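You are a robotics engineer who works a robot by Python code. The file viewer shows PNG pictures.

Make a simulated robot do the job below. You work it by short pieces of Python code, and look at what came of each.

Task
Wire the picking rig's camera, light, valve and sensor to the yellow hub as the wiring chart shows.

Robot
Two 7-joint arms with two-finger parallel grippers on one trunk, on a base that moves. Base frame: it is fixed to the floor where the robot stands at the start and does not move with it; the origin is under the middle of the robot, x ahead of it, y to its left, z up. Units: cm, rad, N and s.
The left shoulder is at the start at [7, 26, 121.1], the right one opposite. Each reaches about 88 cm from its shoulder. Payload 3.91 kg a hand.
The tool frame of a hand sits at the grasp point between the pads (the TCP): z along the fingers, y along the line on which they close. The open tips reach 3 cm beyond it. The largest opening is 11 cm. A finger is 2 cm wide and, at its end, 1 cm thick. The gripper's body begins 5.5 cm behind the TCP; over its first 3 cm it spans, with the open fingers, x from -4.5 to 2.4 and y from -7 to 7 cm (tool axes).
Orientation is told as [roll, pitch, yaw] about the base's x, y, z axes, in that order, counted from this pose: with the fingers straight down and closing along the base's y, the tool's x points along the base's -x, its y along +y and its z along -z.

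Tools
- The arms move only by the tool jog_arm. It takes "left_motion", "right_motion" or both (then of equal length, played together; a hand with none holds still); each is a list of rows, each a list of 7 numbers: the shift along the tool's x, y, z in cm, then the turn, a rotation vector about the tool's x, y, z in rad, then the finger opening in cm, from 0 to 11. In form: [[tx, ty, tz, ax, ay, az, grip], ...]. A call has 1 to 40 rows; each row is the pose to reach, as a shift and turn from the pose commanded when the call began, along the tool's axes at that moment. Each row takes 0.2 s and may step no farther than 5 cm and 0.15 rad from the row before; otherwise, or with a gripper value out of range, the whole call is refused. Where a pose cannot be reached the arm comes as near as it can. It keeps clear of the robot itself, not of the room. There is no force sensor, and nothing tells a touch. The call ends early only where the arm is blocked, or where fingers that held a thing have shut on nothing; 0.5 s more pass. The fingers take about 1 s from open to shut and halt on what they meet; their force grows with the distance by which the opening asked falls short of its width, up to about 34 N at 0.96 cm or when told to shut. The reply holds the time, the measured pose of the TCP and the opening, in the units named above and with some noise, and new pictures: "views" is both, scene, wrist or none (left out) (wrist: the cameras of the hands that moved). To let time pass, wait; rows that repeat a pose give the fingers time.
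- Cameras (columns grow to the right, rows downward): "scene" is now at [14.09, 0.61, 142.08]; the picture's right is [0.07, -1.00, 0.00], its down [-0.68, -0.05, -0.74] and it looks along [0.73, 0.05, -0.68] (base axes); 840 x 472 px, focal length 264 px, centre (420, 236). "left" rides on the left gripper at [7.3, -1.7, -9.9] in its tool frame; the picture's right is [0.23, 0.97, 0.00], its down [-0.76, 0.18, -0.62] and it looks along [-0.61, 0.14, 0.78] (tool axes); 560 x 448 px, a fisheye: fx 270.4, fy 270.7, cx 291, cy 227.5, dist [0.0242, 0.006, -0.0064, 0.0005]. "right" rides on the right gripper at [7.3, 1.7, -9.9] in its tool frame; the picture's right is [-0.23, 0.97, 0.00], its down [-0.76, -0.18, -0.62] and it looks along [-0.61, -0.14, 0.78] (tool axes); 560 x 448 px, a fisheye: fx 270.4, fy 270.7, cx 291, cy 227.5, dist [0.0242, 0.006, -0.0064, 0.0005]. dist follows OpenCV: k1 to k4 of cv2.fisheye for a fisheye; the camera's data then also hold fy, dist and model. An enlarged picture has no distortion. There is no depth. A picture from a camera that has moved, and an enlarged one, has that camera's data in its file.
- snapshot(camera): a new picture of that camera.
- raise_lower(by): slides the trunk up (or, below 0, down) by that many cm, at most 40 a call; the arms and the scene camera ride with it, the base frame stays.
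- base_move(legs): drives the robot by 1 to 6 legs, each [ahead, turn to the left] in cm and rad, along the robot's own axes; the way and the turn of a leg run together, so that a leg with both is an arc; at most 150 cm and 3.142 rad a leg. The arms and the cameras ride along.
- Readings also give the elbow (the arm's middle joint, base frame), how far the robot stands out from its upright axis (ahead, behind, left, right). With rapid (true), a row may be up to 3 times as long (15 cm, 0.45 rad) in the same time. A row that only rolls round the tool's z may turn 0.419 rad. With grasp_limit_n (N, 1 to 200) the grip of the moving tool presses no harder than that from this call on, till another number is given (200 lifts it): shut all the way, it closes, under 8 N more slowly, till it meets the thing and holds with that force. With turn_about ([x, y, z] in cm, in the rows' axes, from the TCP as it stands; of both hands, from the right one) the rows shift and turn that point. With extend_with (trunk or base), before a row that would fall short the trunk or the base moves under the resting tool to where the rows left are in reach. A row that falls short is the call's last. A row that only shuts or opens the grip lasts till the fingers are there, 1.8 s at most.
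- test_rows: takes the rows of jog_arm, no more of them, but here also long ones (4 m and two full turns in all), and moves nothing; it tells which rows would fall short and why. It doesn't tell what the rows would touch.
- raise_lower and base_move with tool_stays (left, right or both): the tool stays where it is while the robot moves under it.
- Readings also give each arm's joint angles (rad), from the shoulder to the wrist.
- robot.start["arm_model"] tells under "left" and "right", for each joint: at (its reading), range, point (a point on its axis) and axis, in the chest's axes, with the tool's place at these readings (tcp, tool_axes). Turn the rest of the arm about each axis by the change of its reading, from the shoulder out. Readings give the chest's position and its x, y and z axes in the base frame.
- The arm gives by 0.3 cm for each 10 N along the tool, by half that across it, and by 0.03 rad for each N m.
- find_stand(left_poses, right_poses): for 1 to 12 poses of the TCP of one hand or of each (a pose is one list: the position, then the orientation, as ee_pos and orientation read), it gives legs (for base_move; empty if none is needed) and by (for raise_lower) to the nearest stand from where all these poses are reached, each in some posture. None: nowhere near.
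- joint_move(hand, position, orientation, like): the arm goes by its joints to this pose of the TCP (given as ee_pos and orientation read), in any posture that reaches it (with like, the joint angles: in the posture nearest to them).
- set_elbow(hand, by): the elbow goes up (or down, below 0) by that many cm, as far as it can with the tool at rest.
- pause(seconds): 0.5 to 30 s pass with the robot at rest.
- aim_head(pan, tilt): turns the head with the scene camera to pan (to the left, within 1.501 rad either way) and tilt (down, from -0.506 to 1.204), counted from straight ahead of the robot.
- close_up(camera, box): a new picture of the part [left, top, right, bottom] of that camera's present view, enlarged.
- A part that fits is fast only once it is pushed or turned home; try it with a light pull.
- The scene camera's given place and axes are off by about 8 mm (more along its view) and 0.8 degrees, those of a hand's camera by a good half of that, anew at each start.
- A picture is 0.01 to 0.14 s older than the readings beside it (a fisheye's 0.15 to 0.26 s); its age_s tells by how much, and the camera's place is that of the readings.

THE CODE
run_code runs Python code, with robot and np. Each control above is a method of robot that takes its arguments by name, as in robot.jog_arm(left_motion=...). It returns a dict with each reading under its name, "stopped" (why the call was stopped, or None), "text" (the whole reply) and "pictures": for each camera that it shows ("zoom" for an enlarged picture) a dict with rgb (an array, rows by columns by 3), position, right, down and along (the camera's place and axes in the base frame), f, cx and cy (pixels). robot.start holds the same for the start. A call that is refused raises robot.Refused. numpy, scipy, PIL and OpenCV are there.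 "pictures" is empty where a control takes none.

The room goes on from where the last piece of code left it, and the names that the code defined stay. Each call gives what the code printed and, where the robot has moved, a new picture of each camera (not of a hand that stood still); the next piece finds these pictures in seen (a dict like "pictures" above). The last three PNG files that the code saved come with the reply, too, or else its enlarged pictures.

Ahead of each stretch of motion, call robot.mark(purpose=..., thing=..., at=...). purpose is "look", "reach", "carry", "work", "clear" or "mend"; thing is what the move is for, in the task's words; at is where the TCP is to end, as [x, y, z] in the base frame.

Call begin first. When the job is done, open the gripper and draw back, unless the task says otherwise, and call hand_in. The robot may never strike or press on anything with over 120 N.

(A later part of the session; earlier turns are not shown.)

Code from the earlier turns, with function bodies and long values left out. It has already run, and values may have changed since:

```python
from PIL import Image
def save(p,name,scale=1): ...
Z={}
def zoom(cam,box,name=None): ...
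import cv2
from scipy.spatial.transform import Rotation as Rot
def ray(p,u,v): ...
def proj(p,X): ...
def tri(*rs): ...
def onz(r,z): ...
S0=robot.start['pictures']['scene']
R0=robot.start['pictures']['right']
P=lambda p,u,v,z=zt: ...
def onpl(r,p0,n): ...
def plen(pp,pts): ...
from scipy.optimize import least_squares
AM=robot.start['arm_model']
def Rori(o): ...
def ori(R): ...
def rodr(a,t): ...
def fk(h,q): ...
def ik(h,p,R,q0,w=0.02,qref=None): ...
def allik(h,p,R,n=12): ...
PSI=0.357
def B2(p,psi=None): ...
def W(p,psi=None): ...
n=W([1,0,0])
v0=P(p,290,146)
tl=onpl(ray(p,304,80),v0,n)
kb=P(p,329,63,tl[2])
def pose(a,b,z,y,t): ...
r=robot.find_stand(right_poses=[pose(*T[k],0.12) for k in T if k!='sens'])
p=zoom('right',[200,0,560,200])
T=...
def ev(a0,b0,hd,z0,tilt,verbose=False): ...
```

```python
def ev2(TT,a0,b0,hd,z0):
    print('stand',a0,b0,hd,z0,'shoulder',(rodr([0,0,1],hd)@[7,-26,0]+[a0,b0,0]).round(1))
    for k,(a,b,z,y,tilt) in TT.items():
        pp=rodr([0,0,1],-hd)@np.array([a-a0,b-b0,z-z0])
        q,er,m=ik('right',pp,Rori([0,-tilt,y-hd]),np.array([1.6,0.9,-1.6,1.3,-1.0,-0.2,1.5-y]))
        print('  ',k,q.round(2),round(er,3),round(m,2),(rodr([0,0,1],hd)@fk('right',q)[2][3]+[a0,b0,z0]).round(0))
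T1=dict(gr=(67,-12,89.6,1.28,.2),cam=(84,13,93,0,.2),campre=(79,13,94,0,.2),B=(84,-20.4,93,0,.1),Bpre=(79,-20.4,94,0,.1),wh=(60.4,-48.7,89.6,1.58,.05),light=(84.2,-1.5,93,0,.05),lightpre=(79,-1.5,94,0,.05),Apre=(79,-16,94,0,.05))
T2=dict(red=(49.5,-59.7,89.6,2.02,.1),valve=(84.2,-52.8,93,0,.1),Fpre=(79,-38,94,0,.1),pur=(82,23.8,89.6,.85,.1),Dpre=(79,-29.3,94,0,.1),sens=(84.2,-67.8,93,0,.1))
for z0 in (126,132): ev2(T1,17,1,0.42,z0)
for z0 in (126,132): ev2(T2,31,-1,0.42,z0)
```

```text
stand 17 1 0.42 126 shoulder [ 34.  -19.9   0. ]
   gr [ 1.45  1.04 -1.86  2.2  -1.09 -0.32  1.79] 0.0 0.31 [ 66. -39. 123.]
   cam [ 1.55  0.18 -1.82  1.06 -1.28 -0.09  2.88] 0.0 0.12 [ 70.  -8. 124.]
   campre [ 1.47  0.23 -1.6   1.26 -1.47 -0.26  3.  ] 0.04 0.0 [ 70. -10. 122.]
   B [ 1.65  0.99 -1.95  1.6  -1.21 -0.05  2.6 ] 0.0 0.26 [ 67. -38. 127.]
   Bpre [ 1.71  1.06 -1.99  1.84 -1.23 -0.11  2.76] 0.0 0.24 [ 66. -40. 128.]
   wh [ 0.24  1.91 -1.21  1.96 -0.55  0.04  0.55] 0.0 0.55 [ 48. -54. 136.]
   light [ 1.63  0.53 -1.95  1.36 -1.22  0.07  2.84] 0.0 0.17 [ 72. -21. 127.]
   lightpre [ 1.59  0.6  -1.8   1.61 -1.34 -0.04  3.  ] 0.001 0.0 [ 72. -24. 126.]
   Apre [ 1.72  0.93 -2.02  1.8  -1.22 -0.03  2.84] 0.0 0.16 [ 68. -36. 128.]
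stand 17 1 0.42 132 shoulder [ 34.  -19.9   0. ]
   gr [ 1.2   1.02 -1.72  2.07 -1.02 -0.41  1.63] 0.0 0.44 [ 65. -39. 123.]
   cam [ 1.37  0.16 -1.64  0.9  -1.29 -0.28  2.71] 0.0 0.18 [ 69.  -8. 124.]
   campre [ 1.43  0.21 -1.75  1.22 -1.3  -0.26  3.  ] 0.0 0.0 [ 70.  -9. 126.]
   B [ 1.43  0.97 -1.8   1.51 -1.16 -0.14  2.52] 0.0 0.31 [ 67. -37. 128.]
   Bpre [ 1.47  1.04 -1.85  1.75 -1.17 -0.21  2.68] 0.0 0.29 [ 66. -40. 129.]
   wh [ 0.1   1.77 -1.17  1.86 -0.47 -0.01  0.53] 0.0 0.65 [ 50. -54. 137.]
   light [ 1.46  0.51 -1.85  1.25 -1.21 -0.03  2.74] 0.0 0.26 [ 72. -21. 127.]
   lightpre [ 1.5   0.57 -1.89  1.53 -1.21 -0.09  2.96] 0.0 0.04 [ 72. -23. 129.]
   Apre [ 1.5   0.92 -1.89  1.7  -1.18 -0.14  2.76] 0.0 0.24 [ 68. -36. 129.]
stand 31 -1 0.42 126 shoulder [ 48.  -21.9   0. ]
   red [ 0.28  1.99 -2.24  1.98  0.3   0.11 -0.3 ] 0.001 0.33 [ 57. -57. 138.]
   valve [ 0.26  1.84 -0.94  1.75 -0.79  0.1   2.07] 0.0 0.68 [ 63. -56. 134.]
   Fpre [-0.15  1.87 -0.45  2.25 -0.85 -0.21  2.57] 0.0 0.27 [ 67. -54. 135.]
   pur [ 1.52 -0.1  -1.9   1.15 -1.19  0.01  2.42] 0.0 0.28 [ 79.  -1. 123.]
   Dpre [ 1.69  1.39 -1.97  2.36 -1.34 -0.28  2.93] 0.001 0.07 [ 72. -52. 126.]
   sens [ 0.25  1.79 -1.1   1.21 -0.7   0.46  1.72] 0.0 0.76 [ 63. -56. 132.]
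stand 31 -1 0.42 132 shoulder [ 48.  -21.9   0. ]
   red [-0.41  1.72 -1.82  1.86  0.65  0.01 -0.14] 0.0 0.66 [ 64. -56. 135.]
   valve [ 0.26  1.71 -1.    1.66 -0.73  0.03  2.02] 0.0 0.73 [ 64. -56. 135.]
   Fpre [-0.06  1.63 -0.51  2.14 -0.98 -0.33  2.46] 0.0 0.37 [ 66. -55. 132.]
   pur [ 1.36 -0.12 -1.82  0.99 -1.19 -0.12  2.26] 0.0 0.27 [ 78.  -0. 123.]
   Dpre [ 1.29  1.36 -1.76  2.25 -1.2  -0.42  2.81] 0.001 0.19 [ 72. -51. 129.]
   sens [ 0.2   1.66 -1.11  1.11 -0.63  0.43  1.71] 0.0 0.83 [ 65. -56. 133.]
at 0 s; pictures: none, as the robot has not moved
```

```python
T1=dict(gr=(67,-12,89.6,1.28,.15),cam=(84,13,93,0,.15),campre=(79,13,94,0,.15),B=(84,-20.4,93,0,.1),Bpre=(79,-20.4,94,0,.1),wh=(60.4,-48.7,89.6,1.58,.05),light=(84.2,-1.5,93,0,.05),lightpre=(79,-1.5,94,0,.05),Apre=(79,-16,94,0,.05))
ev2(T1,14.5,7,0.42,131.2)
for tgt in ([34,18,-8],[36,16,-12],[32,20,-14]):
  for yaw in (-0.42,-0.8):
    q,er,m=ik('left',np.array(tgt),Rori([0,0,yaw]),np.array([2.4,0.1,-2.4,2.1,-1.2,0.9,2.6]),w=0.02,qref=np.array([2.4,0.0,-2.4,2.1,-1.0,1.0,2.6]))
    pp,RR,pts=fk('left',q)
    print(tgt,yaw,q.round(2),round(er,3),round(m,2),pts[3].round(0),'b:',[round(float((rodr([0,0,1],.42)@x)[1]+7)) for x in list(pts)+[pp]])
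q0=np.array(AM['left']['at']);q1=np.array([-0.05,0.12,-0.3,2.35,0,-1.75,1.6])
for s in np.linspace(0,1,7):
    pp,RR,pts=fk('left',q0+(q1-q0)*s);print(pp.round(0),pts[3].round(0),pts[5].round(0),ori(RR).round(2))
print('b:',[round(float((rodr([0,0,1],.42)@x)[1]+7)) for x in list(pts)+[pp]])
```

```text
stand 14.5 7 0.42 131.2 shoulder [ 31.5 -13.9   0. ]
   gr [ 1.22  1.14 -1.71  2.01 -1.05 -0.31  1.48] 0.0 0.42 [ 61. -37. 124.]
   cam [ 1.43  0.29 -1.74  0.97 -1.25 -0.13  2.68] 0.0 0.22 [ 68.  -6. 125.]
   campre [ 1.48  0.35 -1.82  1.3  -1.25 -0.15  2.95] 0.0 0.06 [ 69.  -8. 127.]
   B [ 1.43  1.04 -1.79  1.37 -1.15 -0.07  2.33] 0.0 0.31 [ 64. -34. 128.]
   Bpre [ 1.46  1.14 -1.81  1.64 -1.17 -0.14  2.47] 0.0 0.29 [ 62. -37. 128.]
   wh [ 0.1   1.77 -1.18  1.64 -0.47  0.18  0.43] 0.0 0.79 [ 47. -48. 136.]
   light [ 1.48  0.62 -1.87  1.23 -1.2   0.    2.62] 0.0 0.27 [ 69. -19. 128.]
   lightpre [ 1.53  0.7  -1.9   1.53 -1.2  -0.07  2.83] 0.0 0.18 [ 69. -21. 129.]
   Apre [ 1.51  1.03 -1.88  1.61 -1.18 -0.08  2.57] 0.0 0.28 [ 64. -33. 129.]
[34, 18, -8] -0.42 [ 2.83  0.21 -2.57  2.43 -0.39  0.53  3.  ] 0.088 0.0 [21. 32. 35.] b: [27, 34, 37, 45, 38, 38, 38, 38]
[34, 18, -8] -0.8 [ 2.63  0.41 -2.19  2.45 -0.77  0.54  2.73] 0.0 0.07 [26. 39. 30.] b: [27, 34, 40, 53, 37, 37, 37, 37]
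[36, 16, -12] -0.42 [ 2.68  0.15 -2.57  2.38 -0.37  0.41  3.  ] 0.127 0.0 [26. 30. 33.] b: [27, 34, 37, 45, 37, 37, 37, 37]
[36, 16, -12] -0.8 [ 2.5   0.32 -2.21  2.4  -0.76  0.41  2.73] 0.0 0.11 [30. 36. 28.] b: [27, 34, 39, 52, 36, 36, 36, 36]
[32, 20, -14] -0.42 [ 2.65  0.24 -2.57  2.51 -0.45  0.33  3.  ] 0.153 0.0 [27. 34. 32.] b: [27, 34, 38, 48, 39, 39, 39, 39]
[32, 20, -14] -0.8 [ 2.66  0.22 -2.57  2.51 -0.44  0.33  2.67] 0.137 0.0 [27. 32. 32.] b: [27, 34, 38, 47, 38, 39, 39, 38]
[58. 23. -8.] [38. 37. 18.] [58. 23. 11.] [-0. -0.  0.]
[ 58.   8. -20.] [43. 35.  7.] [56. 13. -2.] [-0.17 -0.21 -0.46]
[ 54.  -5. -24.] [44. 34. -6.] [ 50.   6. -10.] [-0.45 -0.56 -0.52]
[ 52. -12. -21.] [ 40.  32. -18.] [ 44.   4. -13.] [-0.89 -0.77 -0.06]
[ 54.  -7. -20.] [ 32.  31. -28.] [ 41.   6. -14.] [-1.17 -0.61  0.55]
[ 52.   6. -27.] [ 21.  30. -35.] [ 37.  12. -16.] [-0.98 -0.32  0.96]
[ 42.  19. -37.] [  8.  30. -38.] [ 32.  20. -20.] [-0.52 -0.09  1.29]
b: [27, 34, 35, 37, 38, 39, 39, 41]
at 0 s; pictures: none, as the robot has not moved
```

```python
q,er,m=ik('left',np.array([39,16,-6.]),Rori([0,0,-0.9]),np.array([2.7,0.1,-2.45,2.1,-0.6,0.6,2.6]),w=0.02,qref=np.array([2.7,0.1,-2.45,2.2,-0.6,0.6,2.6]))
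pp,RR,pts=fk('left',q)
print(q.round(2),round(er,3),round(m,2),pts[3].round(0),'b:',[round(float((rodr([0,0,1],.42)@x)[1]+7)) for x in list(pts)+[pp]])
assert er<0.01 and pts[3][1]<32
robot.mark(purpose='clear',thing='left arm, from the camera and the side wall',at=[39,16,115.2])
r=robot.joint_move(hand='left',position=[39,16,115.2],orientation=[0,0,-0.9],like=[float(x) for x in q]);print(r['text'])
assert r['stopped'] is None and r['left_elbow'][1]<33
robot.mark(purpose='reach',thing='green lead',at=[65.7,12.0,89.6])
r=robot.raise_lower(by=10);print(r['stopped'])
r=robot.base_move(legs=[[0,0.79],[16.2,0.0]]);print(r['text'])
r=robot.aim_head(pan=-0.75,tilt=0.85);print(r['text'])
ST=r
```

```text
[ 2.73  0.23 -2.44  2.24 -0.54  0.64  2.51] 0.0 0.13 [24. 33. 33.] b: [27, 34, 38, 47, 37, 38, 38, 38]
Traceback (most recent call last):
  File "code12", line 5, in <module>
    assert er<0.01 and pts[3][1]<32
           ^^^^^^^^^^^^^^^^^^^^^^^^
AssertionError
at 0 s; pictures: none, as the robot has not moved
```

```python
q=np.array([2.7,0.06,-2.47,2.2,-0.55,0.65,2.5])
pp,RR,pts=fk('left',q)
print(pp,ori(RR),pts[3].round(0),'b:',[round(float((rodr([0,0,1],.42)@x)[1]+7)) for x in list(pts)+[pp]])
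assert pp[1]>11 and pts[3][1]<30
tg=[float(x) for x in pp+[0,0,121.2]]
robot.mark(purpose='clear',thing='left arm, from the camera and the side wall',at=tg)
r=robot.joint_move(hand='left',position=tg,orientation=[float(x) for x in ori(RR)],like=[float(x) for x in q]);print(r['text'])
assert r['stopped'] is None and r['left_elbow'][1]<31
robot.mark(purpose='reach',thing='green lead',at=[65.7,12.0,89.6])
r=robot.raise_lower(by=10);print(r['stopped'])
r=robot.base_move(legs=[[0,0.79],[16.2,0.0]]);print(r['text'])
r=robot.aim_head(pan=-0.75,tilt=0.85);print(r['text'])
ST=r
```

```text
[39.652 15.408 -8.173] [ 0.08   0.131 -0.927] [25. 26. 33.] b: [27, 34, 36, 41, 33, 35, 35, 37]
time_s: 1.9
left_ee_pos: [39.62, 15.4, 113.07]
left_orientation: [0.082, 0.127, -0.928]
left_gripper_width: 11.02
left_joint angles: [2.573, 0.188, -2.243, 2.197, -0.843, 0.634, 2.475]
left_elbow: [28.88, 30.61, 151.62]
right_ee_pos: [35.76, -14.94, 119.59]
right_orientation: [0.001, -0.002, 0.001]
right_gripper_width: 10.97
right_joint angles: [2.391, 0.457, -1.637, 2.26, -1.288, 0.75, -2.824]
right_elbow: [31.33, -39.92, 146.76]
trunk travel left (down, up): [-72.1, 21.9]
robot x, y, heading: [0.08, -0.33, 0.001]
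stands out: [46.0, 28.4, 38.7, 46.2]
chest position: [0.03, 0.06, 121.2]
chest axes: [[1.0, 0.0, -0.0002], [0.0, 1.0, -0.0001], [0.0002, 0.0001, 1.0]]
head pan, tilt: [0.068, 0.744]
None
time_s: 7.4
left_ee_pos: [28.27, 50.44, 123.18]
left_orientation: [0.082, 0.129, -0.137]
left_gripper_width: 11.02
left_joint angles: [2.573, 0.188, -2.244, 2.194, -0.841, 0.639, 2.471]
left_elbow: [10.12, 53.75, 161.6]
right_ee_pos: [47.02, 26.08, 129.68]
right_orientation: [0.002, -0.004, 0.788]
right_gripper_width: 10.97
right_joint angles: [2.393, 0.459, -1.635, 2.258, -1.29, 0.752, -2.824]
right_elbow: [61.85, 5.68, 156.71]
trunk travel left (down, up): [-82.1, 11.9]
robot x, y, heading: [11.8, 11.67, 0.79]
stands out: [45.7, 28.4, 38.7, 46.2]
chest position: [11.38, 11.39, 130.98]
chest axes: [[0.7041, 0.7101, 0.0028], [-0.7101, 0.7041, 0.0001], [-0.002, -0.0021, 1.0]]
head pan, tilt: [0.068, 0.744]
time_s: 8.9
left_ee_pos: [28.57, 50.63, 123.05]
left_orientation: [0.082, 0.13, -0.138]
left_gripper_width: 11.02
left_joint angles: [2.573, 0.188, -2.244, 2.194, -0.841, 0.641, 2.471]
left_elbow: [10.12, 53.75, 161.6]
right_ee_pos: [47.47, 26.38, 129.64]
right_orientation: [0.001, -0.002, 0.789]
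right_gripper_width: 10.97
right_joint angles: [2.393, 0.459, -1.635, 2.258, -1.29, 0.752, -2.826]
right_elbow: [61.85, 5.68, 156.71]
trunk travel left (down, up): [-82.1, 11.9]
robot x, y, heading: [11.8, 11.67, 0.79]
stands out: [46.1, 28.4, 38.7, 46.2]
chest position: [11.64, 11.72, 131.11]
chest axes: [[0.7041, 0.7101, -0.0005], [-0.7101, 0.7041, 0.0], [0.0004, 0.0003, 1.0]]
head pan, tilt: [-0.75, 0.85]
at 9 s; pictures: scene, right, left
```

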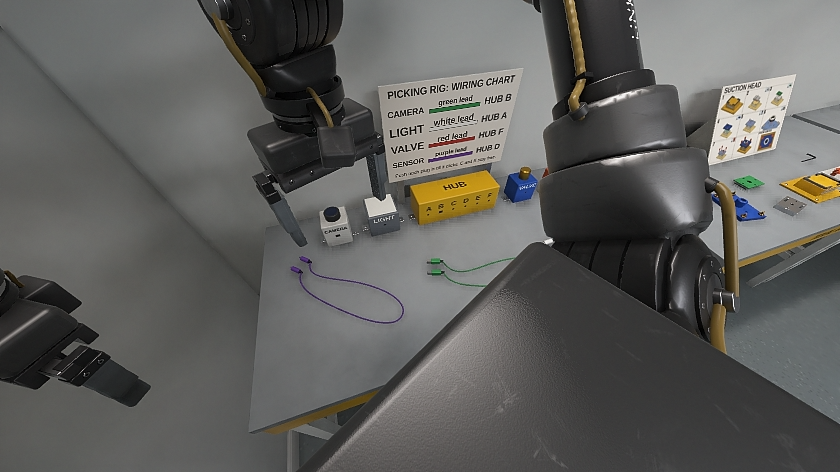

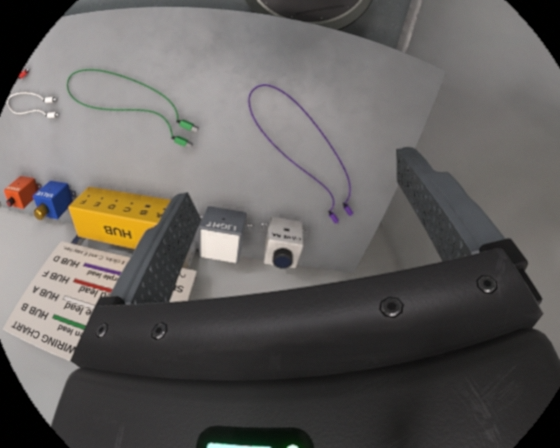

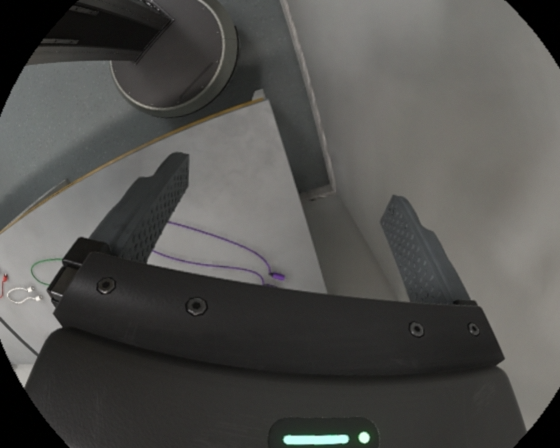

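```python
r=robot.snapshot(camera='right');print(r.keys());print(r['text'])
for i in range(4):
    r=robot.snapshot(camera='right');p=r['pictures']['right'];print(r.get('right_ee_pos'),r.get('right_orientation'),p['position'],p['along'].tolist())
SOCK=dict(cam=(85.6,13.1),light=(85.6,-1.5),A=(85.7,-15.95),B=(85.7,-20.4),C=(85.7,-24.8),D=(85.7,-29.25),E=(85.7,-33.7),F=(85.7,-38.1),valve=(85.8,-52.7),sens=(85.9,-67.7))
LM={k:W([a,b,90.55]) for k,(a,b) in SOCK.items()}
def look(cam,X,half=20,full=None):
    full=full or robot.snapshot(camera=cam)['pictures'][cam]
    u,v=proj(full,X);H,Wd=full['rgb'].shape[:2]
    hv=half*(0.562 if cam=='scene' else 1)
    box=[max(0,u-half),max(0,v-hv),min(Wd,u+half),min(H,v+hv)]
    return zoom(cam,box)
def sheet(ps,name,cols=3,labels=None):
    ims=[np.ascontiguousarray(p['rgb'] if isinstance(p,dict) else p).astype(np.uint8).copy() for p in ps]
    h=max(i.shape[0] for i in ims);w=max(i.shape[1] for i in ims);cols=min(cols,len(ims));rows=(len(ims)+cols-1)//cols
    S=np.zeros((h*rows,w*cols,3),np.uint8)
    for k,im in enumerate(ims):
        if labels: cv2.putText(im,str(labels[k]),(5,22),0,0.7,(0,255,255),2)
        S[(k//cols)*h:(k//cols)*h+im.shape[0],(k%cols)*w:(k%cols)*w+im.shape[1]]=im
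    Image.fromarray(S).save(name)
ks=['cam','light','B','E','valve','sens']
ps=[look('right',LM[k],25) for k in ks];print([p['f'] for p in ps],[p['position'] for p in ps])
sheet(ps,'a.png',3,ks)
```

```text
dict_keys(['stopped', 'text', 'taken', 'pictures'])
taken
None None [ 40.93  22.54 139.56] [0.5263, 0.3347, -0.7816]
None None [ 40.93  22.54 139.56] [0.5263, 0.3347, -0.7816]
None None [ 40.93  22.54 139.56] [0.5263, 0.3347, -0.7816]
None None [ 40.93  22.54 139.56] [0.5263, 0.3347, -0.7816]
[2089.1, 2089.1, 2089.1, 1756.3, 1188.4, 1056.6] [array([ 40.93,  22.54, 139.56]), array([ 40.93,  22.54, 139.56]), array([ 40.93,  22.54, 139.56]), array([ 40.93,  22.54, 139.56]), array([ 40.93,  22.54, 139.56]), array([ 40.93,  22.54, 139.56])]
at 9 s; pictures: a.png
```

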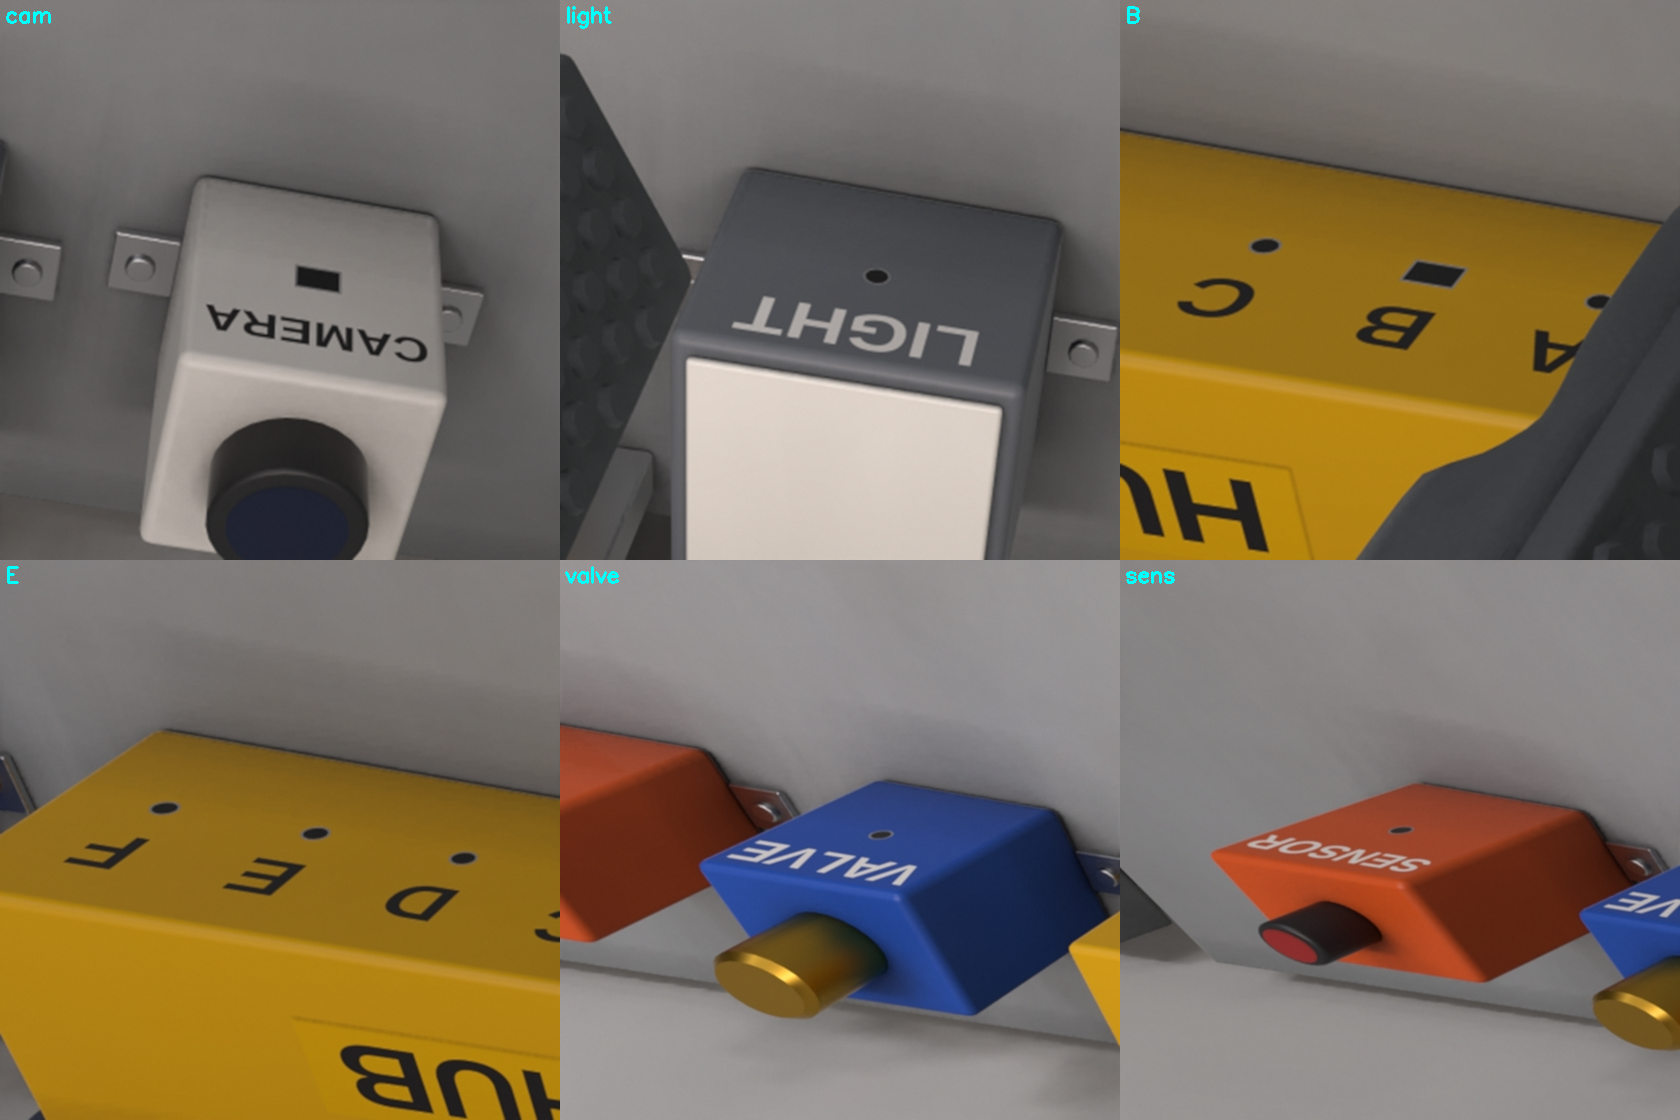

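```python
OBS=[];VIEWS={}
def camR(p):
    M=np.stack([p['right'],p['down'],p['along']],1);U,_,Vt=np.linalg.svd(M);return U@Vt
def addobs(view,cam,name,p,uv):
    x=np.array([(uv[0]-p['cx'])/p['f'],(uv[1]-p['cy'])/p['f'],1.]);x/=np.linalg.norm(x)
    OBS[:]=[o for o in OBS if not(o['view']==view and o['cam']==cam and o['name']==name)]
    OBS.append(dict(view=view,cam=cam,name=name,d=x));VIEWS[(view,cam)]=(np.array(p['position']),camR(p))
def sockpoly(name,X):
    e=W([0,1,0]);z=np.array([0,0,1.])
    if name in('cam','B'): return np.array([X+e*0.59*i+z*0.43*j for i,j in[(-1,-1),(1,-1),(1,1),(-1,1)]])
    return np.array([X+0.3*(e*np.cos(t)+z*np.sin(t)) for t in np.linspace(0,2*np.pi,24,endpoint=False)])
def cor(p,cam):
    return p
def detect(p,name,cam,tol=1.5):
    pc=cor(p,cam);X=LM[name];uv=proj(pc,X);poly=proj(pc,sockpoly(name,X)).astype(np.float32);A0=cv2.contourArea(poly)
    m0=cv2.moments(poly);C0=np.array([[m0['mu20'],m0['mu11']],[m0['mu11'],m0['mu02']]])/m0['m00']
    g=cv2.GaussianBlur(p['rgb'].max(2).astype(np.float32),(0,0),0.8)
    rad=tol*p['f']/((X-p['position'])@p['along']);best=None
    for th in range(20,110,4):
        nl,lab,stt,cen=cv2.connectedComponentsWithStats((g<th).astype(np.uint8))
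        for i in range(1,nl):
            A=stt[i,4]
            if not(0.6*A0<A<1.4*A0) or np.linalg.norm(cen[i]-uv)>rad: continue
            ys,xs=np.nonzero(lab==i);C=np.cov(np.stack([xs,ys]))
            ev_=np.linalg.eigvals(np.linalg.solve(C0,C)).real
            sc=np.abs(np.log(np.maximum(ev_,1e-3))).max()+abs(np.log(A/A0))*0.5
            if sc<0.5 and(best is None or sc<best[0]): best=(sc,cen[i])
    return best
def survey(view,cam,names=None,tol=1.5,show='a.png'):
    full=robot.snapshot(camera=cam)['pictures'][cam];H,Wd=full['rgb'].shape[:2];tiles=[];labs=[]
    for k in names or SOCK:
        d=LM[k]-full['position']
        if d@full['along']/np.linalg.norm(d)<0.45: continue
        u,v=proj(cor(full,cam),LM[k])
        if not(5<u<Wd-5 and 5<v<H-5): continue
        p=look(cam,LM[k],max(35,270*2/np.linalg.norm(d)) if cam!='scene' else 60,cor(full,cam));b=detect(p,k,cam,tol)
        if b is None: continue
        addobs(view,cam,k,p,b[1]);im=p['rgb'].copy();c=b[1]
        t=cv2.getRectSubPix(im,(200,200),(float(c[0]),float(c[1])));cv2.drawMarker(t,(100,100),(255,0,0),cv2.MARKER_CROSS,7);tiles.append(t);labs.append('%s %.2f'%(k,b[0]))
    if tiles and show: sheet(tiles,show,5,labs)
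    return labs
print(survey('v1','right'));print(survey('v1','scene',show='b.png'))
for k,p in dict(cam=Z['c'],light=Z['c'],A=Z['b'],B=Z['b'],C=Z['b'],D=Z['b'],E=Z['b'],F=Z['b'],valve=Z['b'],sens=Z['s_red']).items():
    b=detect(p,k,'scene')
    if b: addobs('v0','scene',k,p,b[1])
def oray(o):
    t,R=VIEWS[(o['view'],o['cam'])];return t,R@o['d']
for k in SOCK:
    os_=[o for o in OBS if o['name']==k]
    if len(os_)>1: X,er=tri(*[oray(o) for o in os_]);print(k,B2(X),er)
def chestT(st): return np.array(st['chest position']),np.array(st['chest axes']).T
def ikw(st,p,o,q0):
    c,Rc=chestT(st);return ik('right',Rc.T@(np.array(p)-c),Rc.T@Rori(o),np.array(q0))
tg=[69.6,12.3,102];o=[0,-0.1,1.64]
q,er,m=ikw(ST,tg,o,[1.5,1.1,-1.8,2,-1.1,-0.3,1.5]);print(q,er,m)
robot.mark(purpose='reach',thing='green lead',at=[69.6,12.3,89.6])
r=robot.joint_move(hand='right',position=tg,orientation=o,like=[float(x) for x in q]);print(r['text']);ST=r
```

```text
['cam 0.10', 'light 0.04', 'A 0.28', 'B 0.13', 'C 0.09', 'D 0.08', 'E 0.04', 'F 0.10', 'valve 0.17', 'sens 0.07']
['cam 0.10', 'light 0.08', 'A 0.07', 'B 0.12', 'C 0.07', 'D 0.07', 'E 0.09', 'F 0.08', 'valve 0.07']
cam [85.844 13.616 90.424] [0.62, 0.36, 0.35]
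light [85.764 -1.161 90.444] [0.53, 0.37, 0.27]
A [ 85.389 -15.616  90.752] [0.5, 0.42, 0.22]
B [ 85.308 -19.998  90.821] [0.51, 0.43, 0.22]
C [ 85.185 -24.365  90.92 ] [0.52, 0.45, 0.22]
D [ 85.075 -28.726  91.007] [0.53, 0.46, 0.23]
E [ 84.973 -33.075  91.087] [0.55, 0.48, 0.23]
F [ 84.875 -37.415  91.176] [0.56, 0.51, 0.23]
valve [ 84.629 -51.652  91.368] [0.64, 0.56, 0.26]
sens [ 83.919 -65.785  91.549] [0.45, 0.45]
[ 1.831  1.162 -2.033  2.144 -1.229 -0.044  1.67 ] 0.00019790874578279224 0.23756358191232518
time_s: 14.2
left_ee_pos: [28.55, 50.6, 123.07]
left_orientation: [0.082, 0.13, -0.138]
left_gripper_width: 11.02
left_joint angles: [2.573, 0.188, -2.244, 2.194, -0.841, 0.639, 2.471]
left_elbow: [10.12, 53.75, 161.6]
right_ee_pos: [69.61, 12.26, 101.95]
right_orientation: [0.002, -0.101, 1.64]
right_gripper_width: 10.97
right_joint angles: [1.754, 1.175, -1.927, 2.138, -1.276, -0.049, 1.663]
right_elbow: [71.24, -13.0, 133.35]
trunk travel left (down, up): [-82.1, 11.9]
robot x, y, heading: [11.8, 11.67, 0.79]
stands out: [47.3, 28.4, 38.6, 67.3]
chest position: [11.62, 11.69, 131.11]
chest axes: [[0.7041, 0.7101, -0.0001], [-0.7101, 0.7041, 0.0001], [0.0002, 0.0, 1.0]]
head pan, tilt: [-0.75, 0.85]
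at 14 s; pictures: scene, right, a.png, b.png
```

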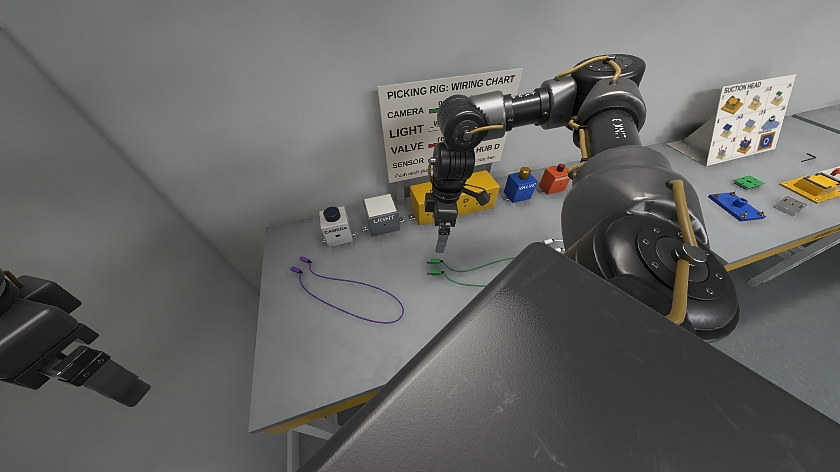

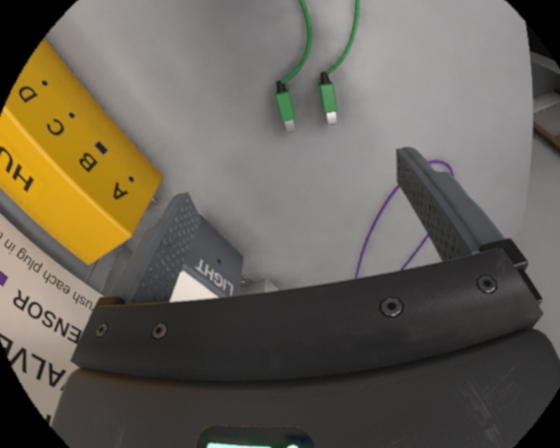

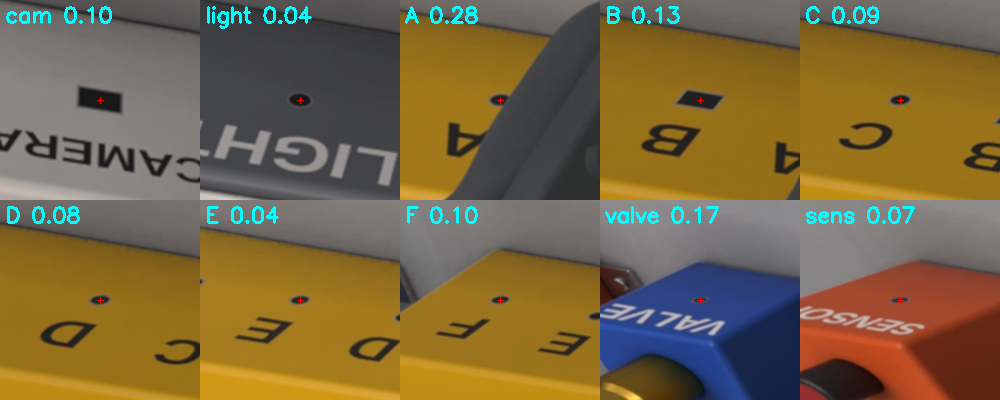

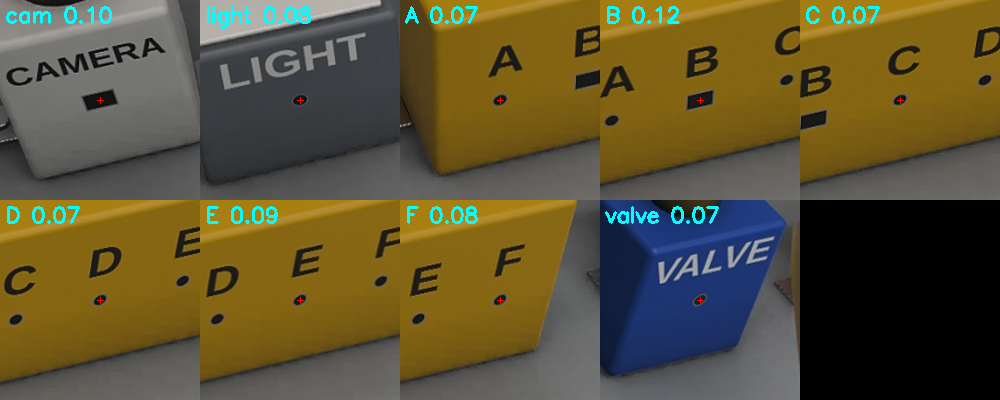

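```python
OBS[:]=[o for o in OBS if not(o['view']=='v1' and o['cam']=='right' and o['name']=='A')]
print(survey('v2','right'));print(survey('v2','scene',show=None))
CAL={c:np.zeros(6) for c in('right','scene','left')}
SIG=dict(right=(0.3,0.005),left=(0.3,0.005),scene=(0.7,0.01))
def cor(p,cam):
    if p.get('cor'): return p
    R=camR(p);c=CAL[cam];q=dict(p);R2=R@Rot.from_rotvec(c[3:]).as_matrix()
    q.update(position=np.array(p['position'])+R@c[:3],right=R2[:,0],down=R2[:,1],along=R2[:,2],cor=True);return q
VSIG={'v0':(0.1,0.002)}
def BA(verbose=True,skip=()):
    global PSIF,COV
    ob=[o for o in OBS if o['view'] not in skip]
    names=[k for k in LM if any(o['name']==k for o in ob)];vs=sorted({(o['view'],o['cam']) for o in ob});cams=list(CAL)
    x0=np.r_[np.concatenate([CAL[c] for c in cams]),np.zeros(6*len(vs)),np.concatenate([LM[k] for k in names]),PSI]
    iv=np.array([vs.index((o['view'],o['cam'])) for o in ob]);il=np.array([names.index(o['name']) for o in ob]);ic=np.array([cams.index(v[1]) for v in vs])
    D=np.array([o['d'] for o in ob]);t0=np.array([VIEWS[v][0] for v in vs]);Rv=np.array([VIEWS[v][1] for v in vs])
    cs=np.concatenate([np.repeat(SIG[c],3) for c in cams]);vsg=np.concatenate([np.repeat(VSIG.get(v[0],(0.035,0.0012)),3) for v in vs])
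    hub=[names.index(k) for k in 'ABCDEF'];so=[names.index(k) for k in SOCK if k in names]
    def f(x):
        C=x[:18].reshape(3,6);V=x[18:18+6*len(vs)].reshape(-1,6);L=x[18+6*len(vs):-1].reshape(-1,3);E=C[ic]+V
        t=t0+np.einsum('nij,nj->ni',Rv,E[:,:3]);R=Rv@Rot.from_rotvec(E[:,3:]).as_matrix()
        d=np.einsum('nji,nj->ni',R[iv],L[il]-t[iv]);d/=np.linalg.norm(d,axis=1)[:,None]
        Lb=B2(L,x[-1])
        return np.r_[((d-D)/0.0005).ravel(),x[:18]/cs,V.ravel()/vsg,np.diff(L[hub],2,axis=0).ravel()/0.005,(L[so,2]-L[so,2].mean())/0.02,(Lb[hub,0]-Lb[hub,0].mean())/0.01,(Lb[so,0]-Lb[hub,0].mean())/0.05]
    s=least_squares(f,x0,x_scale='jac',loss='soft_l1',f_scale=2);x=s.x
    sd=np.sqrt(np.diag(np.linalg.pinv(s.jac.T@s.jac)))
    for i,c in enumerate(cams): CAL[c]=x[6*i:6*i+6]
    L=x[18+6*len(vs):-1].reshape(-1,3);sl=sd[18+6*len(vs):-1].reshape(-1,3)
    for k,X in zip(names,L): LM[k]=X
    PSIF=x[-1];res=np.linalg.norm(s.fun[:3*len(ob)].reshape(-1,3),axis=1)
    print('psi',round(PSIF,4),'rms',np.sqrt((res**2).mean()).round(2),'worst',[(ob[i]['view'],ob[i]['cam'],ob[i]['name'],round(float(res[i]),1)) for i in np.argsort(-res)[:3]])
    print('right cal',CAL['right'][:3],CAL['right'][3:]*1e3,'sd',sd[:3],sd[3:6]*1e3)
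    if verbose:
        print('scene cal',CAL['scene'])
        for k,X,s_ in zip(names,L,sl): print(k,B2(X),s_)
        V=x[18:18+6*len(vs)].reshape(-1,6)
        for v,e_ in zip(vs,V): print(v,e_[:3],e_[3:]*1e3)
BA()
Z['g2']=look('right',[67.6,12.4,87.1],50);save(Z['g2'],'g2.png',2)
Z['g2s']=look('scene',[67.6,12.4,87.1],25);save(Z['g2s'],'g2s.png')
```

```text
['light 0.05', 'A 0.09', 'B 0.15', 'C 0.14', 'D 0.18']
['cam 0.11', 'light 0.11', 'A 0.10', 'D 0.07', 'E 0.09', 'valve 0.09', 'sens 0.10']
psi 0.3461 rms 0.21 worst [('v2', 'right', 'D', 0.6), ('v2', 'right', 'C', 0.5), ('v2', 'right', 'light', 0.4)]
right cal [-0.138  0.435  0.699] [-0.169 -5.243 -2.915] sd [0.179 0.317 0.376] [2.421 2.846 4.094]
scene cal [ 0.219  0.074 -0.836 -0.003 -0.003  0.008]
cam [86.527 13.788 90.036] [0.166 0.121 0.425]
light [86.381 -1.174 90.036] [0.147 0.152 0.424]
A [ 86.209 -15.882  90.038] [0.166 0.2   0.424]
B [ 86.16  -20.377  90.037] [0.179 0.216 0.424]
C [ 86.11  -24.871  90.035] [0.195 0.233 0.424]
D [ 86.061 -29.365  90.034] [0.214 0.25  0.425]
E [ 86.012 -33.859  90.034] [0.234 0.268 0.425]
F [ 85.964 -38.352  90.034] [0.255 0.287 0.425]
valve [ 85.812 -53.082  90.036] [0.338 0.36  0.425]
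sens [ 85.646 -68.046  90.036] [0.433 0.447 0.425]
('v0', 'scene') [-0.006 -0.006 -0.001] [ 0.158 -0.263  0.191]
('v1', 'right') [-0.009  0.008 -0.004] [-0.59  -1.158  0.588]
('v1', 'scene') [-0.     0.001 -0.002] [-0.056  0.015 -0.013]
('v2', 'right') [ 0.007 -0.003  0.01 ] [ 0.58   0.819 -0.768]
('v2', 'scene') [ 0.001  0.    -0.   ] [-0.047  0.039  0.05 ]
at 14 s; pictures: a.png, g2.png, g2s.png
```

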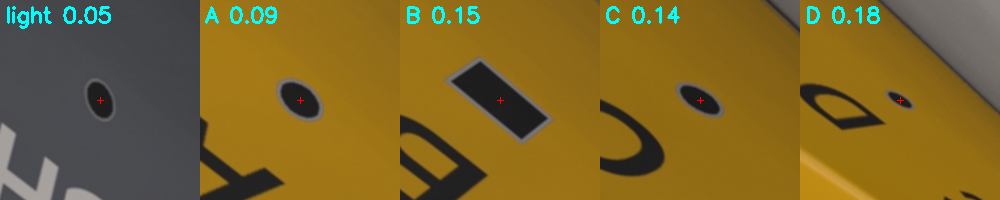

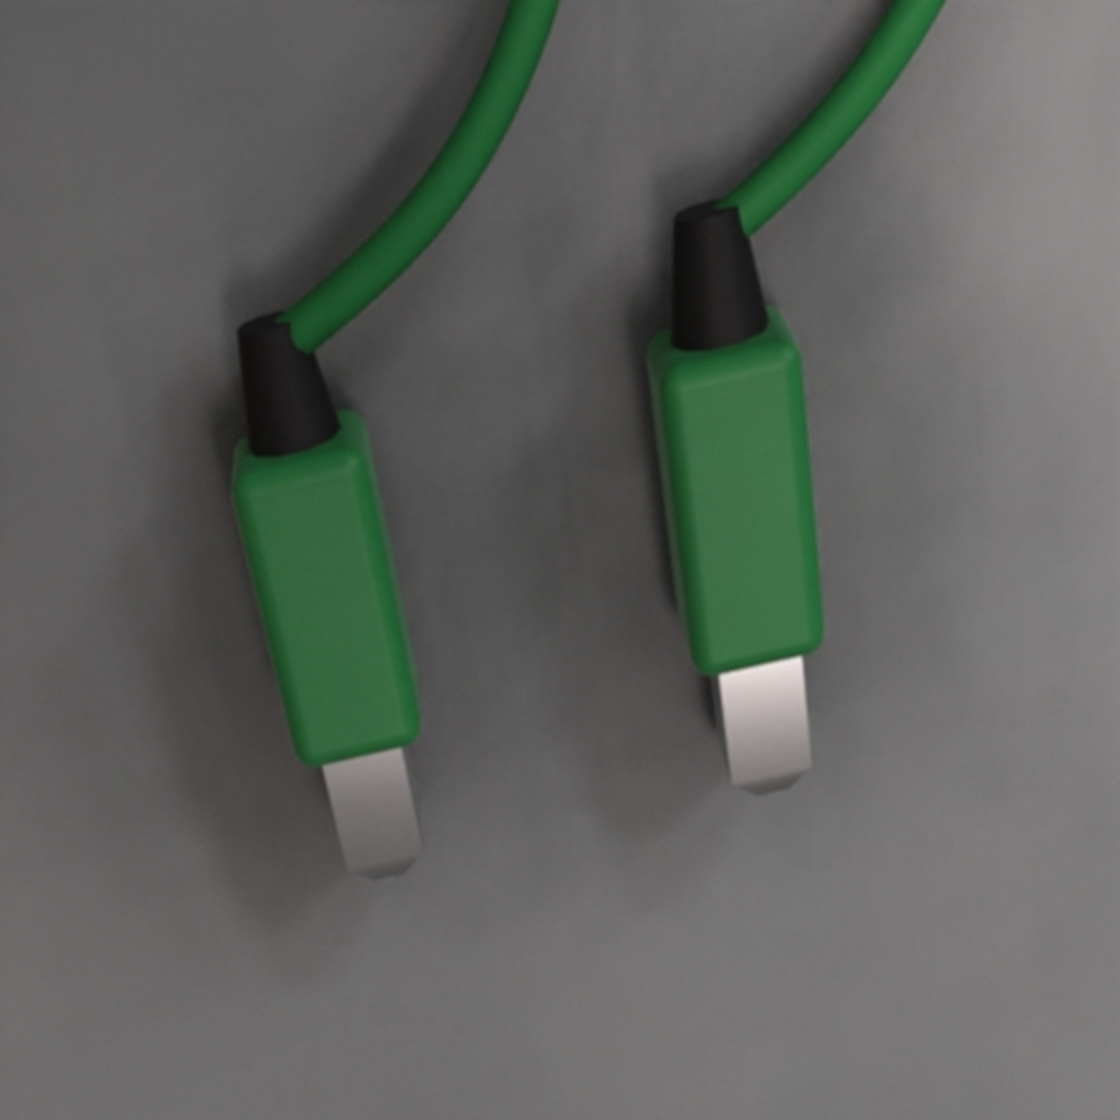

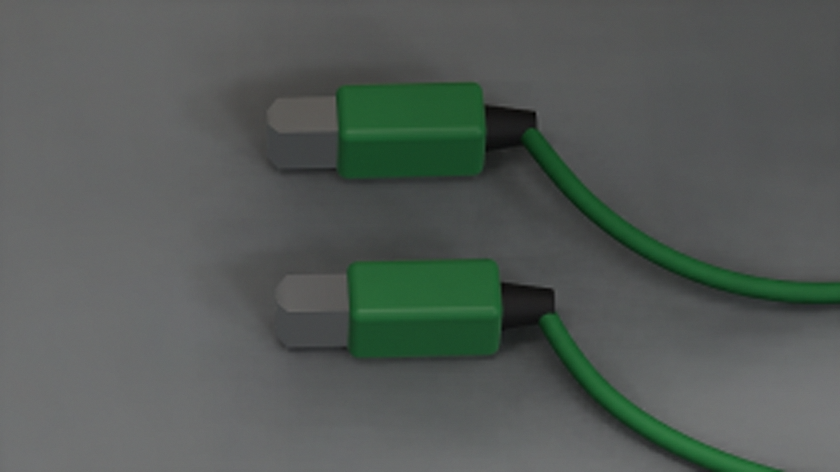

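```python
PSI=0.3461
ph=cor(Z['g2'],'right');ps=cor(Z['g2s'],'scene')
pts={'far_tip_farside':((347,867),(279,97)),'far_tip_nearside':((422,852),(280,133)),'far_base_far':((323,765),(336,96)),'far_base_near':((402,748),(338,133)),
 'near_tip_far':((733,783),(287,275)),'near_tip_near':((811,768),(289,311))}
for k,(a,b) in pts.items():
    print(k,tri(ray(ph,a[0]/2-.25,a[1]/2-.25),ray(ps,*b)))
X,_=tri(ray(ph,422/2-.25,852/2-.25),ray(ps,280,133))
print('blade bottom',onpl(ray(ps,282,169),X,np.array([np.sin(1.64),-np.cos(1.64),0])))
n=W([1,0,0])
print('B corners',[B2(onpl(ray(cor(Z['s_AB'],'scene'),*uv),LM['B'],n)) for uv in [(378,261),(437,251),(439,285),(381,295),(400,422),(700,372)]])
def Tt(st): return np.array(st['right_ee_pos']),Rori(st['right_orientation'])
t,R=Tt(ST)
Z['fa']=look('right',t+R@[0,-5.5,2.0],40);Z['fb']=look('right',t+R@[0,5.5,2.0],40);ST2=ST
sheet([Z['fa'],Z['fb']],'a.png')
Z['hb']=look('right',LM['B']+[0,0,-2],45);save(Z['hb'],'b.png',2)
save(look('scene',t,25),'c.png')
for k,s in(('fa',-1),('fb',1)): print(proj(cor(Z[k],'right'),np.array([t+R@[x,s*5.485,3] for x in(-1,1)])),proj(Z[k],np.array([t+R@[x,s*5.485,3] for x in(-1,1)])))
```

```text
far_tip_farside (array([70.282, 15.226, 86.914]), [0.03, 0.03])
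far_tip_nearside (array([69.489, 15.204, 86.872]), [0.05, 0.05])
far_base_far (array([70.341, 14.152, 86.908]), [0.04, 0.04])
far_base_near (array([69.528, 14.12 , 86.864]), [0.05, 0.05])
near_tip_far (array([66.286, 15.021, 86.902]), [0.04, 0.04])
near_tip_near (array([65.499, 14.982, 86.924]), [0.05, 0.05])
blade bottom [69.496 15.114 85.647]
B corners [array([ 86.377, -18.851,  90.416]), array([ 86.377, -20.171,  90.413]), array([ 86.377, -20.176,  89.512]), array([ 86.377, -18.869,  89.513]), array([ 86.377, -19.117,  85.99 ]), array([ 86.377, -26.152,  85.881])]
[[375.126 252.747]
 [278.918  69.899]] [[374.35  302.621]
 [282.502 132.076]]
[[271.216 281.639]
 [275.921  67.27 ]] [[217.003 341.558]
 [216.879 144.246]]
at 14 s; pictures: a.png, b.png, c.png
```

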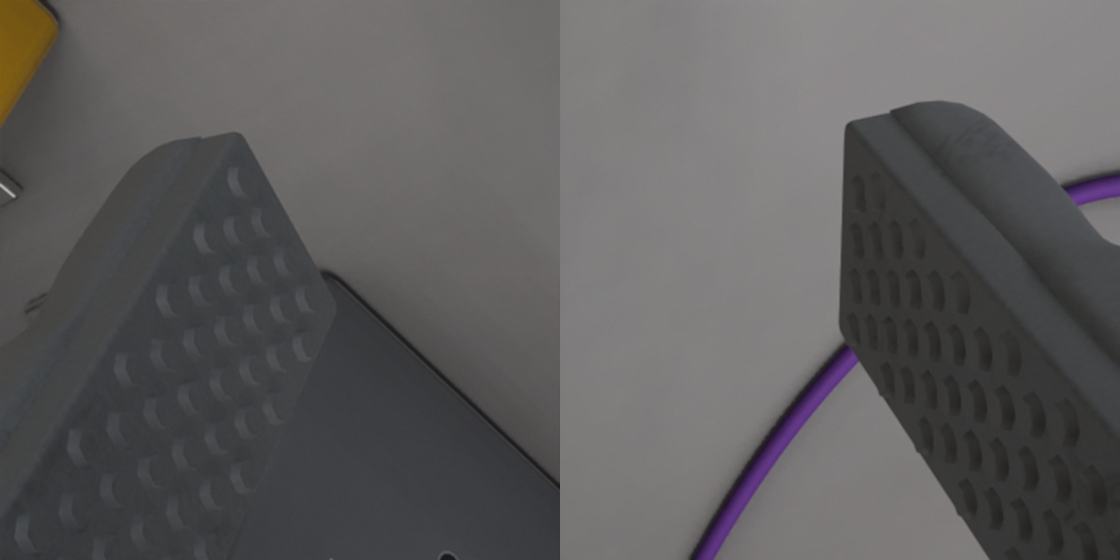

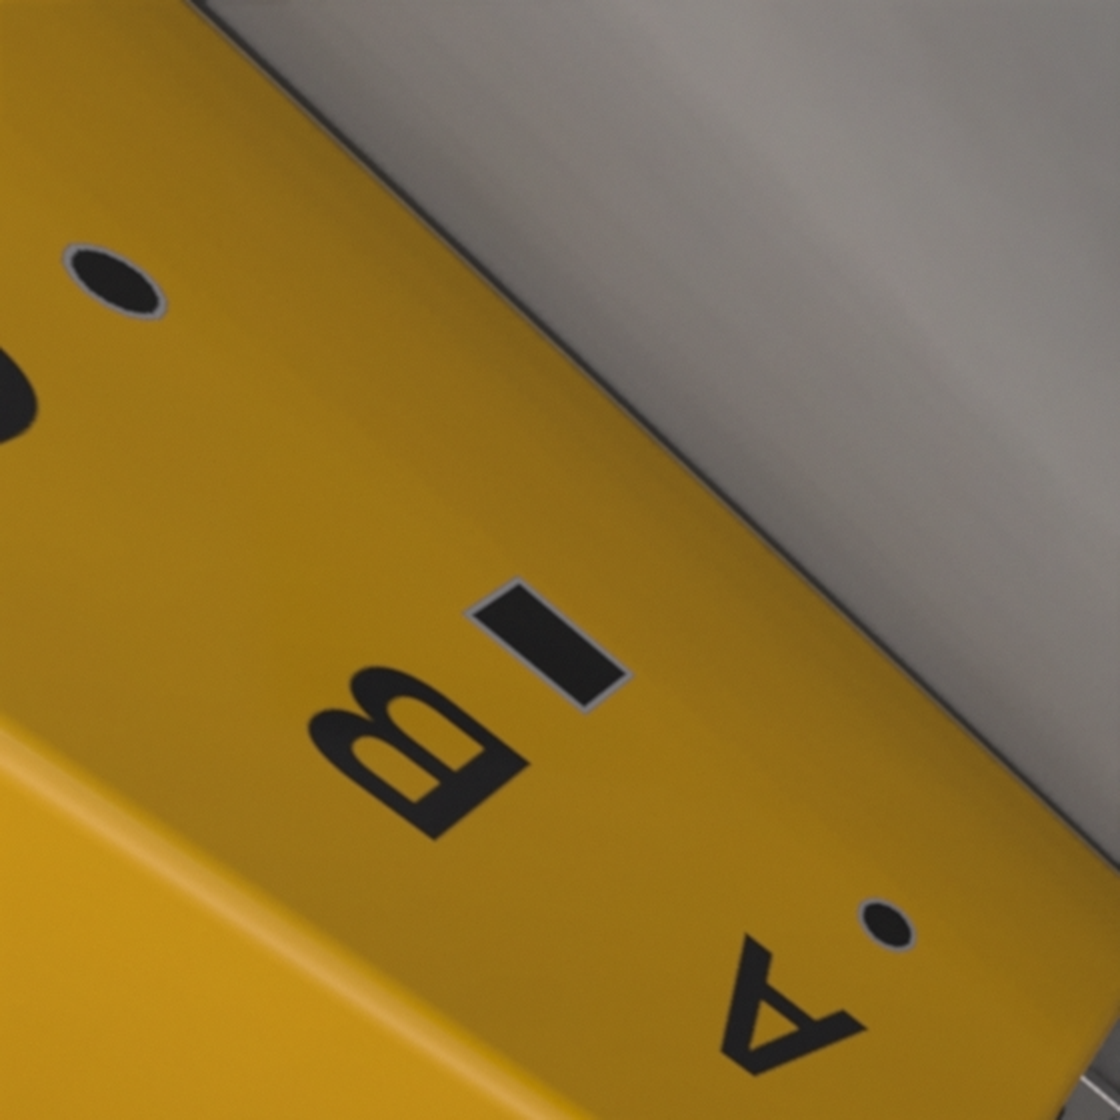

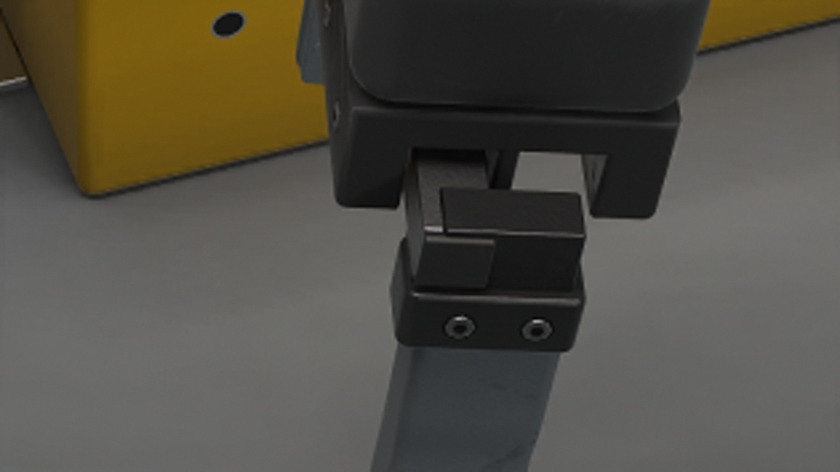

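```python
Z['fs2']=look('scene',t+R@[0,0,3],35);save(Z['fs2'],'c.png')
print(proj(cor(Z['fs2'],'scene'),np.array([t+R@[x,s,3] for s in(6.485,5.485,-5.485) for x in(-1,1)])))
from scipy.spatial.transform import Slerp
CMD=dict(p=np.array([69.6,12.3,102.]),R=Rori([0,-0.1,1.64]),g=11.0)
def rows_of(ps,Rs,gs):
    return [[float(x) for x in np.r_[CMD['R'].T@(p-CMD['p']),Rot.from_matrix(CMD['R'].T@R_).as_rotvec(),g]] for p,R_,g in zip(ps,Rs,gs)]
def status(r):
    t,R=Tt(r);o=np.array(r['right_orientation'])
    print('stopped',r['stopped'],'| t',r['time_s'],'| bench tcp',B2(t),'ori',o-[0,0,PSI],'| err',B2(t-CMD['p']),(B2(Rot.from_matrix(R@CMD['R'].T).as_rotvec())*1e3).round(1),'| grip',r['right_gripper_width'],'| q',r['right_joint angles'],'chest',r['chest position'])
def play(ps,Rs,gs,**kw):
    global ST
    r=robot.jog_arm(right_motion=rows_of(ps,Rs,gs),**kw);ST=r
    CMD.update(p=np.array(ps[-1]),R=np.array(Rs[-1]),g=gs[-1]);status(r)
    if r['stopped']: print(r['text']);raise RuntimeError('stopped')
    return r
def plan(wps,v=3.5,w=0.14,smooth=2.5,nmin=2):
    P_=[CMD['p']];Q=[CMD['R']];G=[CMD['g']]
    for p,R_,g in wps: P_.append(np.array(p,float));Q.append(Q[-1] if R_ is None else R_);G.append(G[-1] if g is None else g)
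    P_=np.array(P_);dl=np.linalg.norm(np.diff(P_,axis=0),axis=1);da=np.array([Rot.from_matrix(a.T@b).magnitude() for a,b in zip(Q,Q[1:])])
    s=np.r_[0,np.cumsum(np.maximum(np.maximum(dl/v,da/w),1e-3))];sl=Slerp(s,Rot.from_matrix(np.array(Q)))
    N=max(nmin,int(np.ceil(s[-1]+smooth)));ps=[];Rs=[];gs=[]
    for k in range(1,N+1):
        u=np.clip((s[-1]+smooth)*k/N-np.linspace(0,smooth,15),0,s[-1])
        ps.append(np.array([np.interp(u,s,P_[:,i]).mean() for i in range(3)]));Rs.append(sl(u).mean().as_matrix());gs.append(float(np.clip(np.interp(u,s,G).mean(),0,11)))
    return ps,Rs,gs
def go(wps,v=3.5,w=0.14,smooth=2.5,nmin=2,**kw): return play(*plan(wps,v,w,smooth,nmin),**kw)
go([([69.9,12.3,93.5],None,3.0)],v=2.5)
t,R=Tt(ST);ST3=ST
print(survey('v3','right',show=None));BA(False)
Z['fc']=look('right',t+R@[0,0,2.5],60);save(Z['fc'],'a.png',2)
Z['g3']=look('right',[68,12.6,86.3],65);save(Z['g3'],'b.png',2)
```

```text
[[393.482 449.559]
 [486.822 452.316]
 [390.009 412.27 ]
 [482.436 415.104]
 [355.982  46.966]
 [439.459  50.442]]
stopped None | t 16.0 | bench tcp [ 69.983 -12.077  93.55 ] ori [ 0.001 -0.104  1.293] | err [0.055 0.065 0.05 ] [ 4.1 -0.1 -0.9] | grip 2.96 | q [1.562, 1.129, -2.009, 2.011, -1.059, -0.183, 1.543] chest [11.64, 11.69, 131.11]
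['A 0.06', 'B 0.09', 'C 0.06']
psi 0.3458 rms 0.33 worst [('v3', 'right', 'C', 1.1), ('v3', 'right', 'B', 1.0), ('v2', 'right', 'D', 0.7)]
right cal [-0.125  0.384  0.681] [-2.744 -5.531 -3.029] sd [0.176 0.298 0.354] [2.172 2.823 3.937]
at 16 s; pictures: scene, right, c.png, a.png, b.png
```

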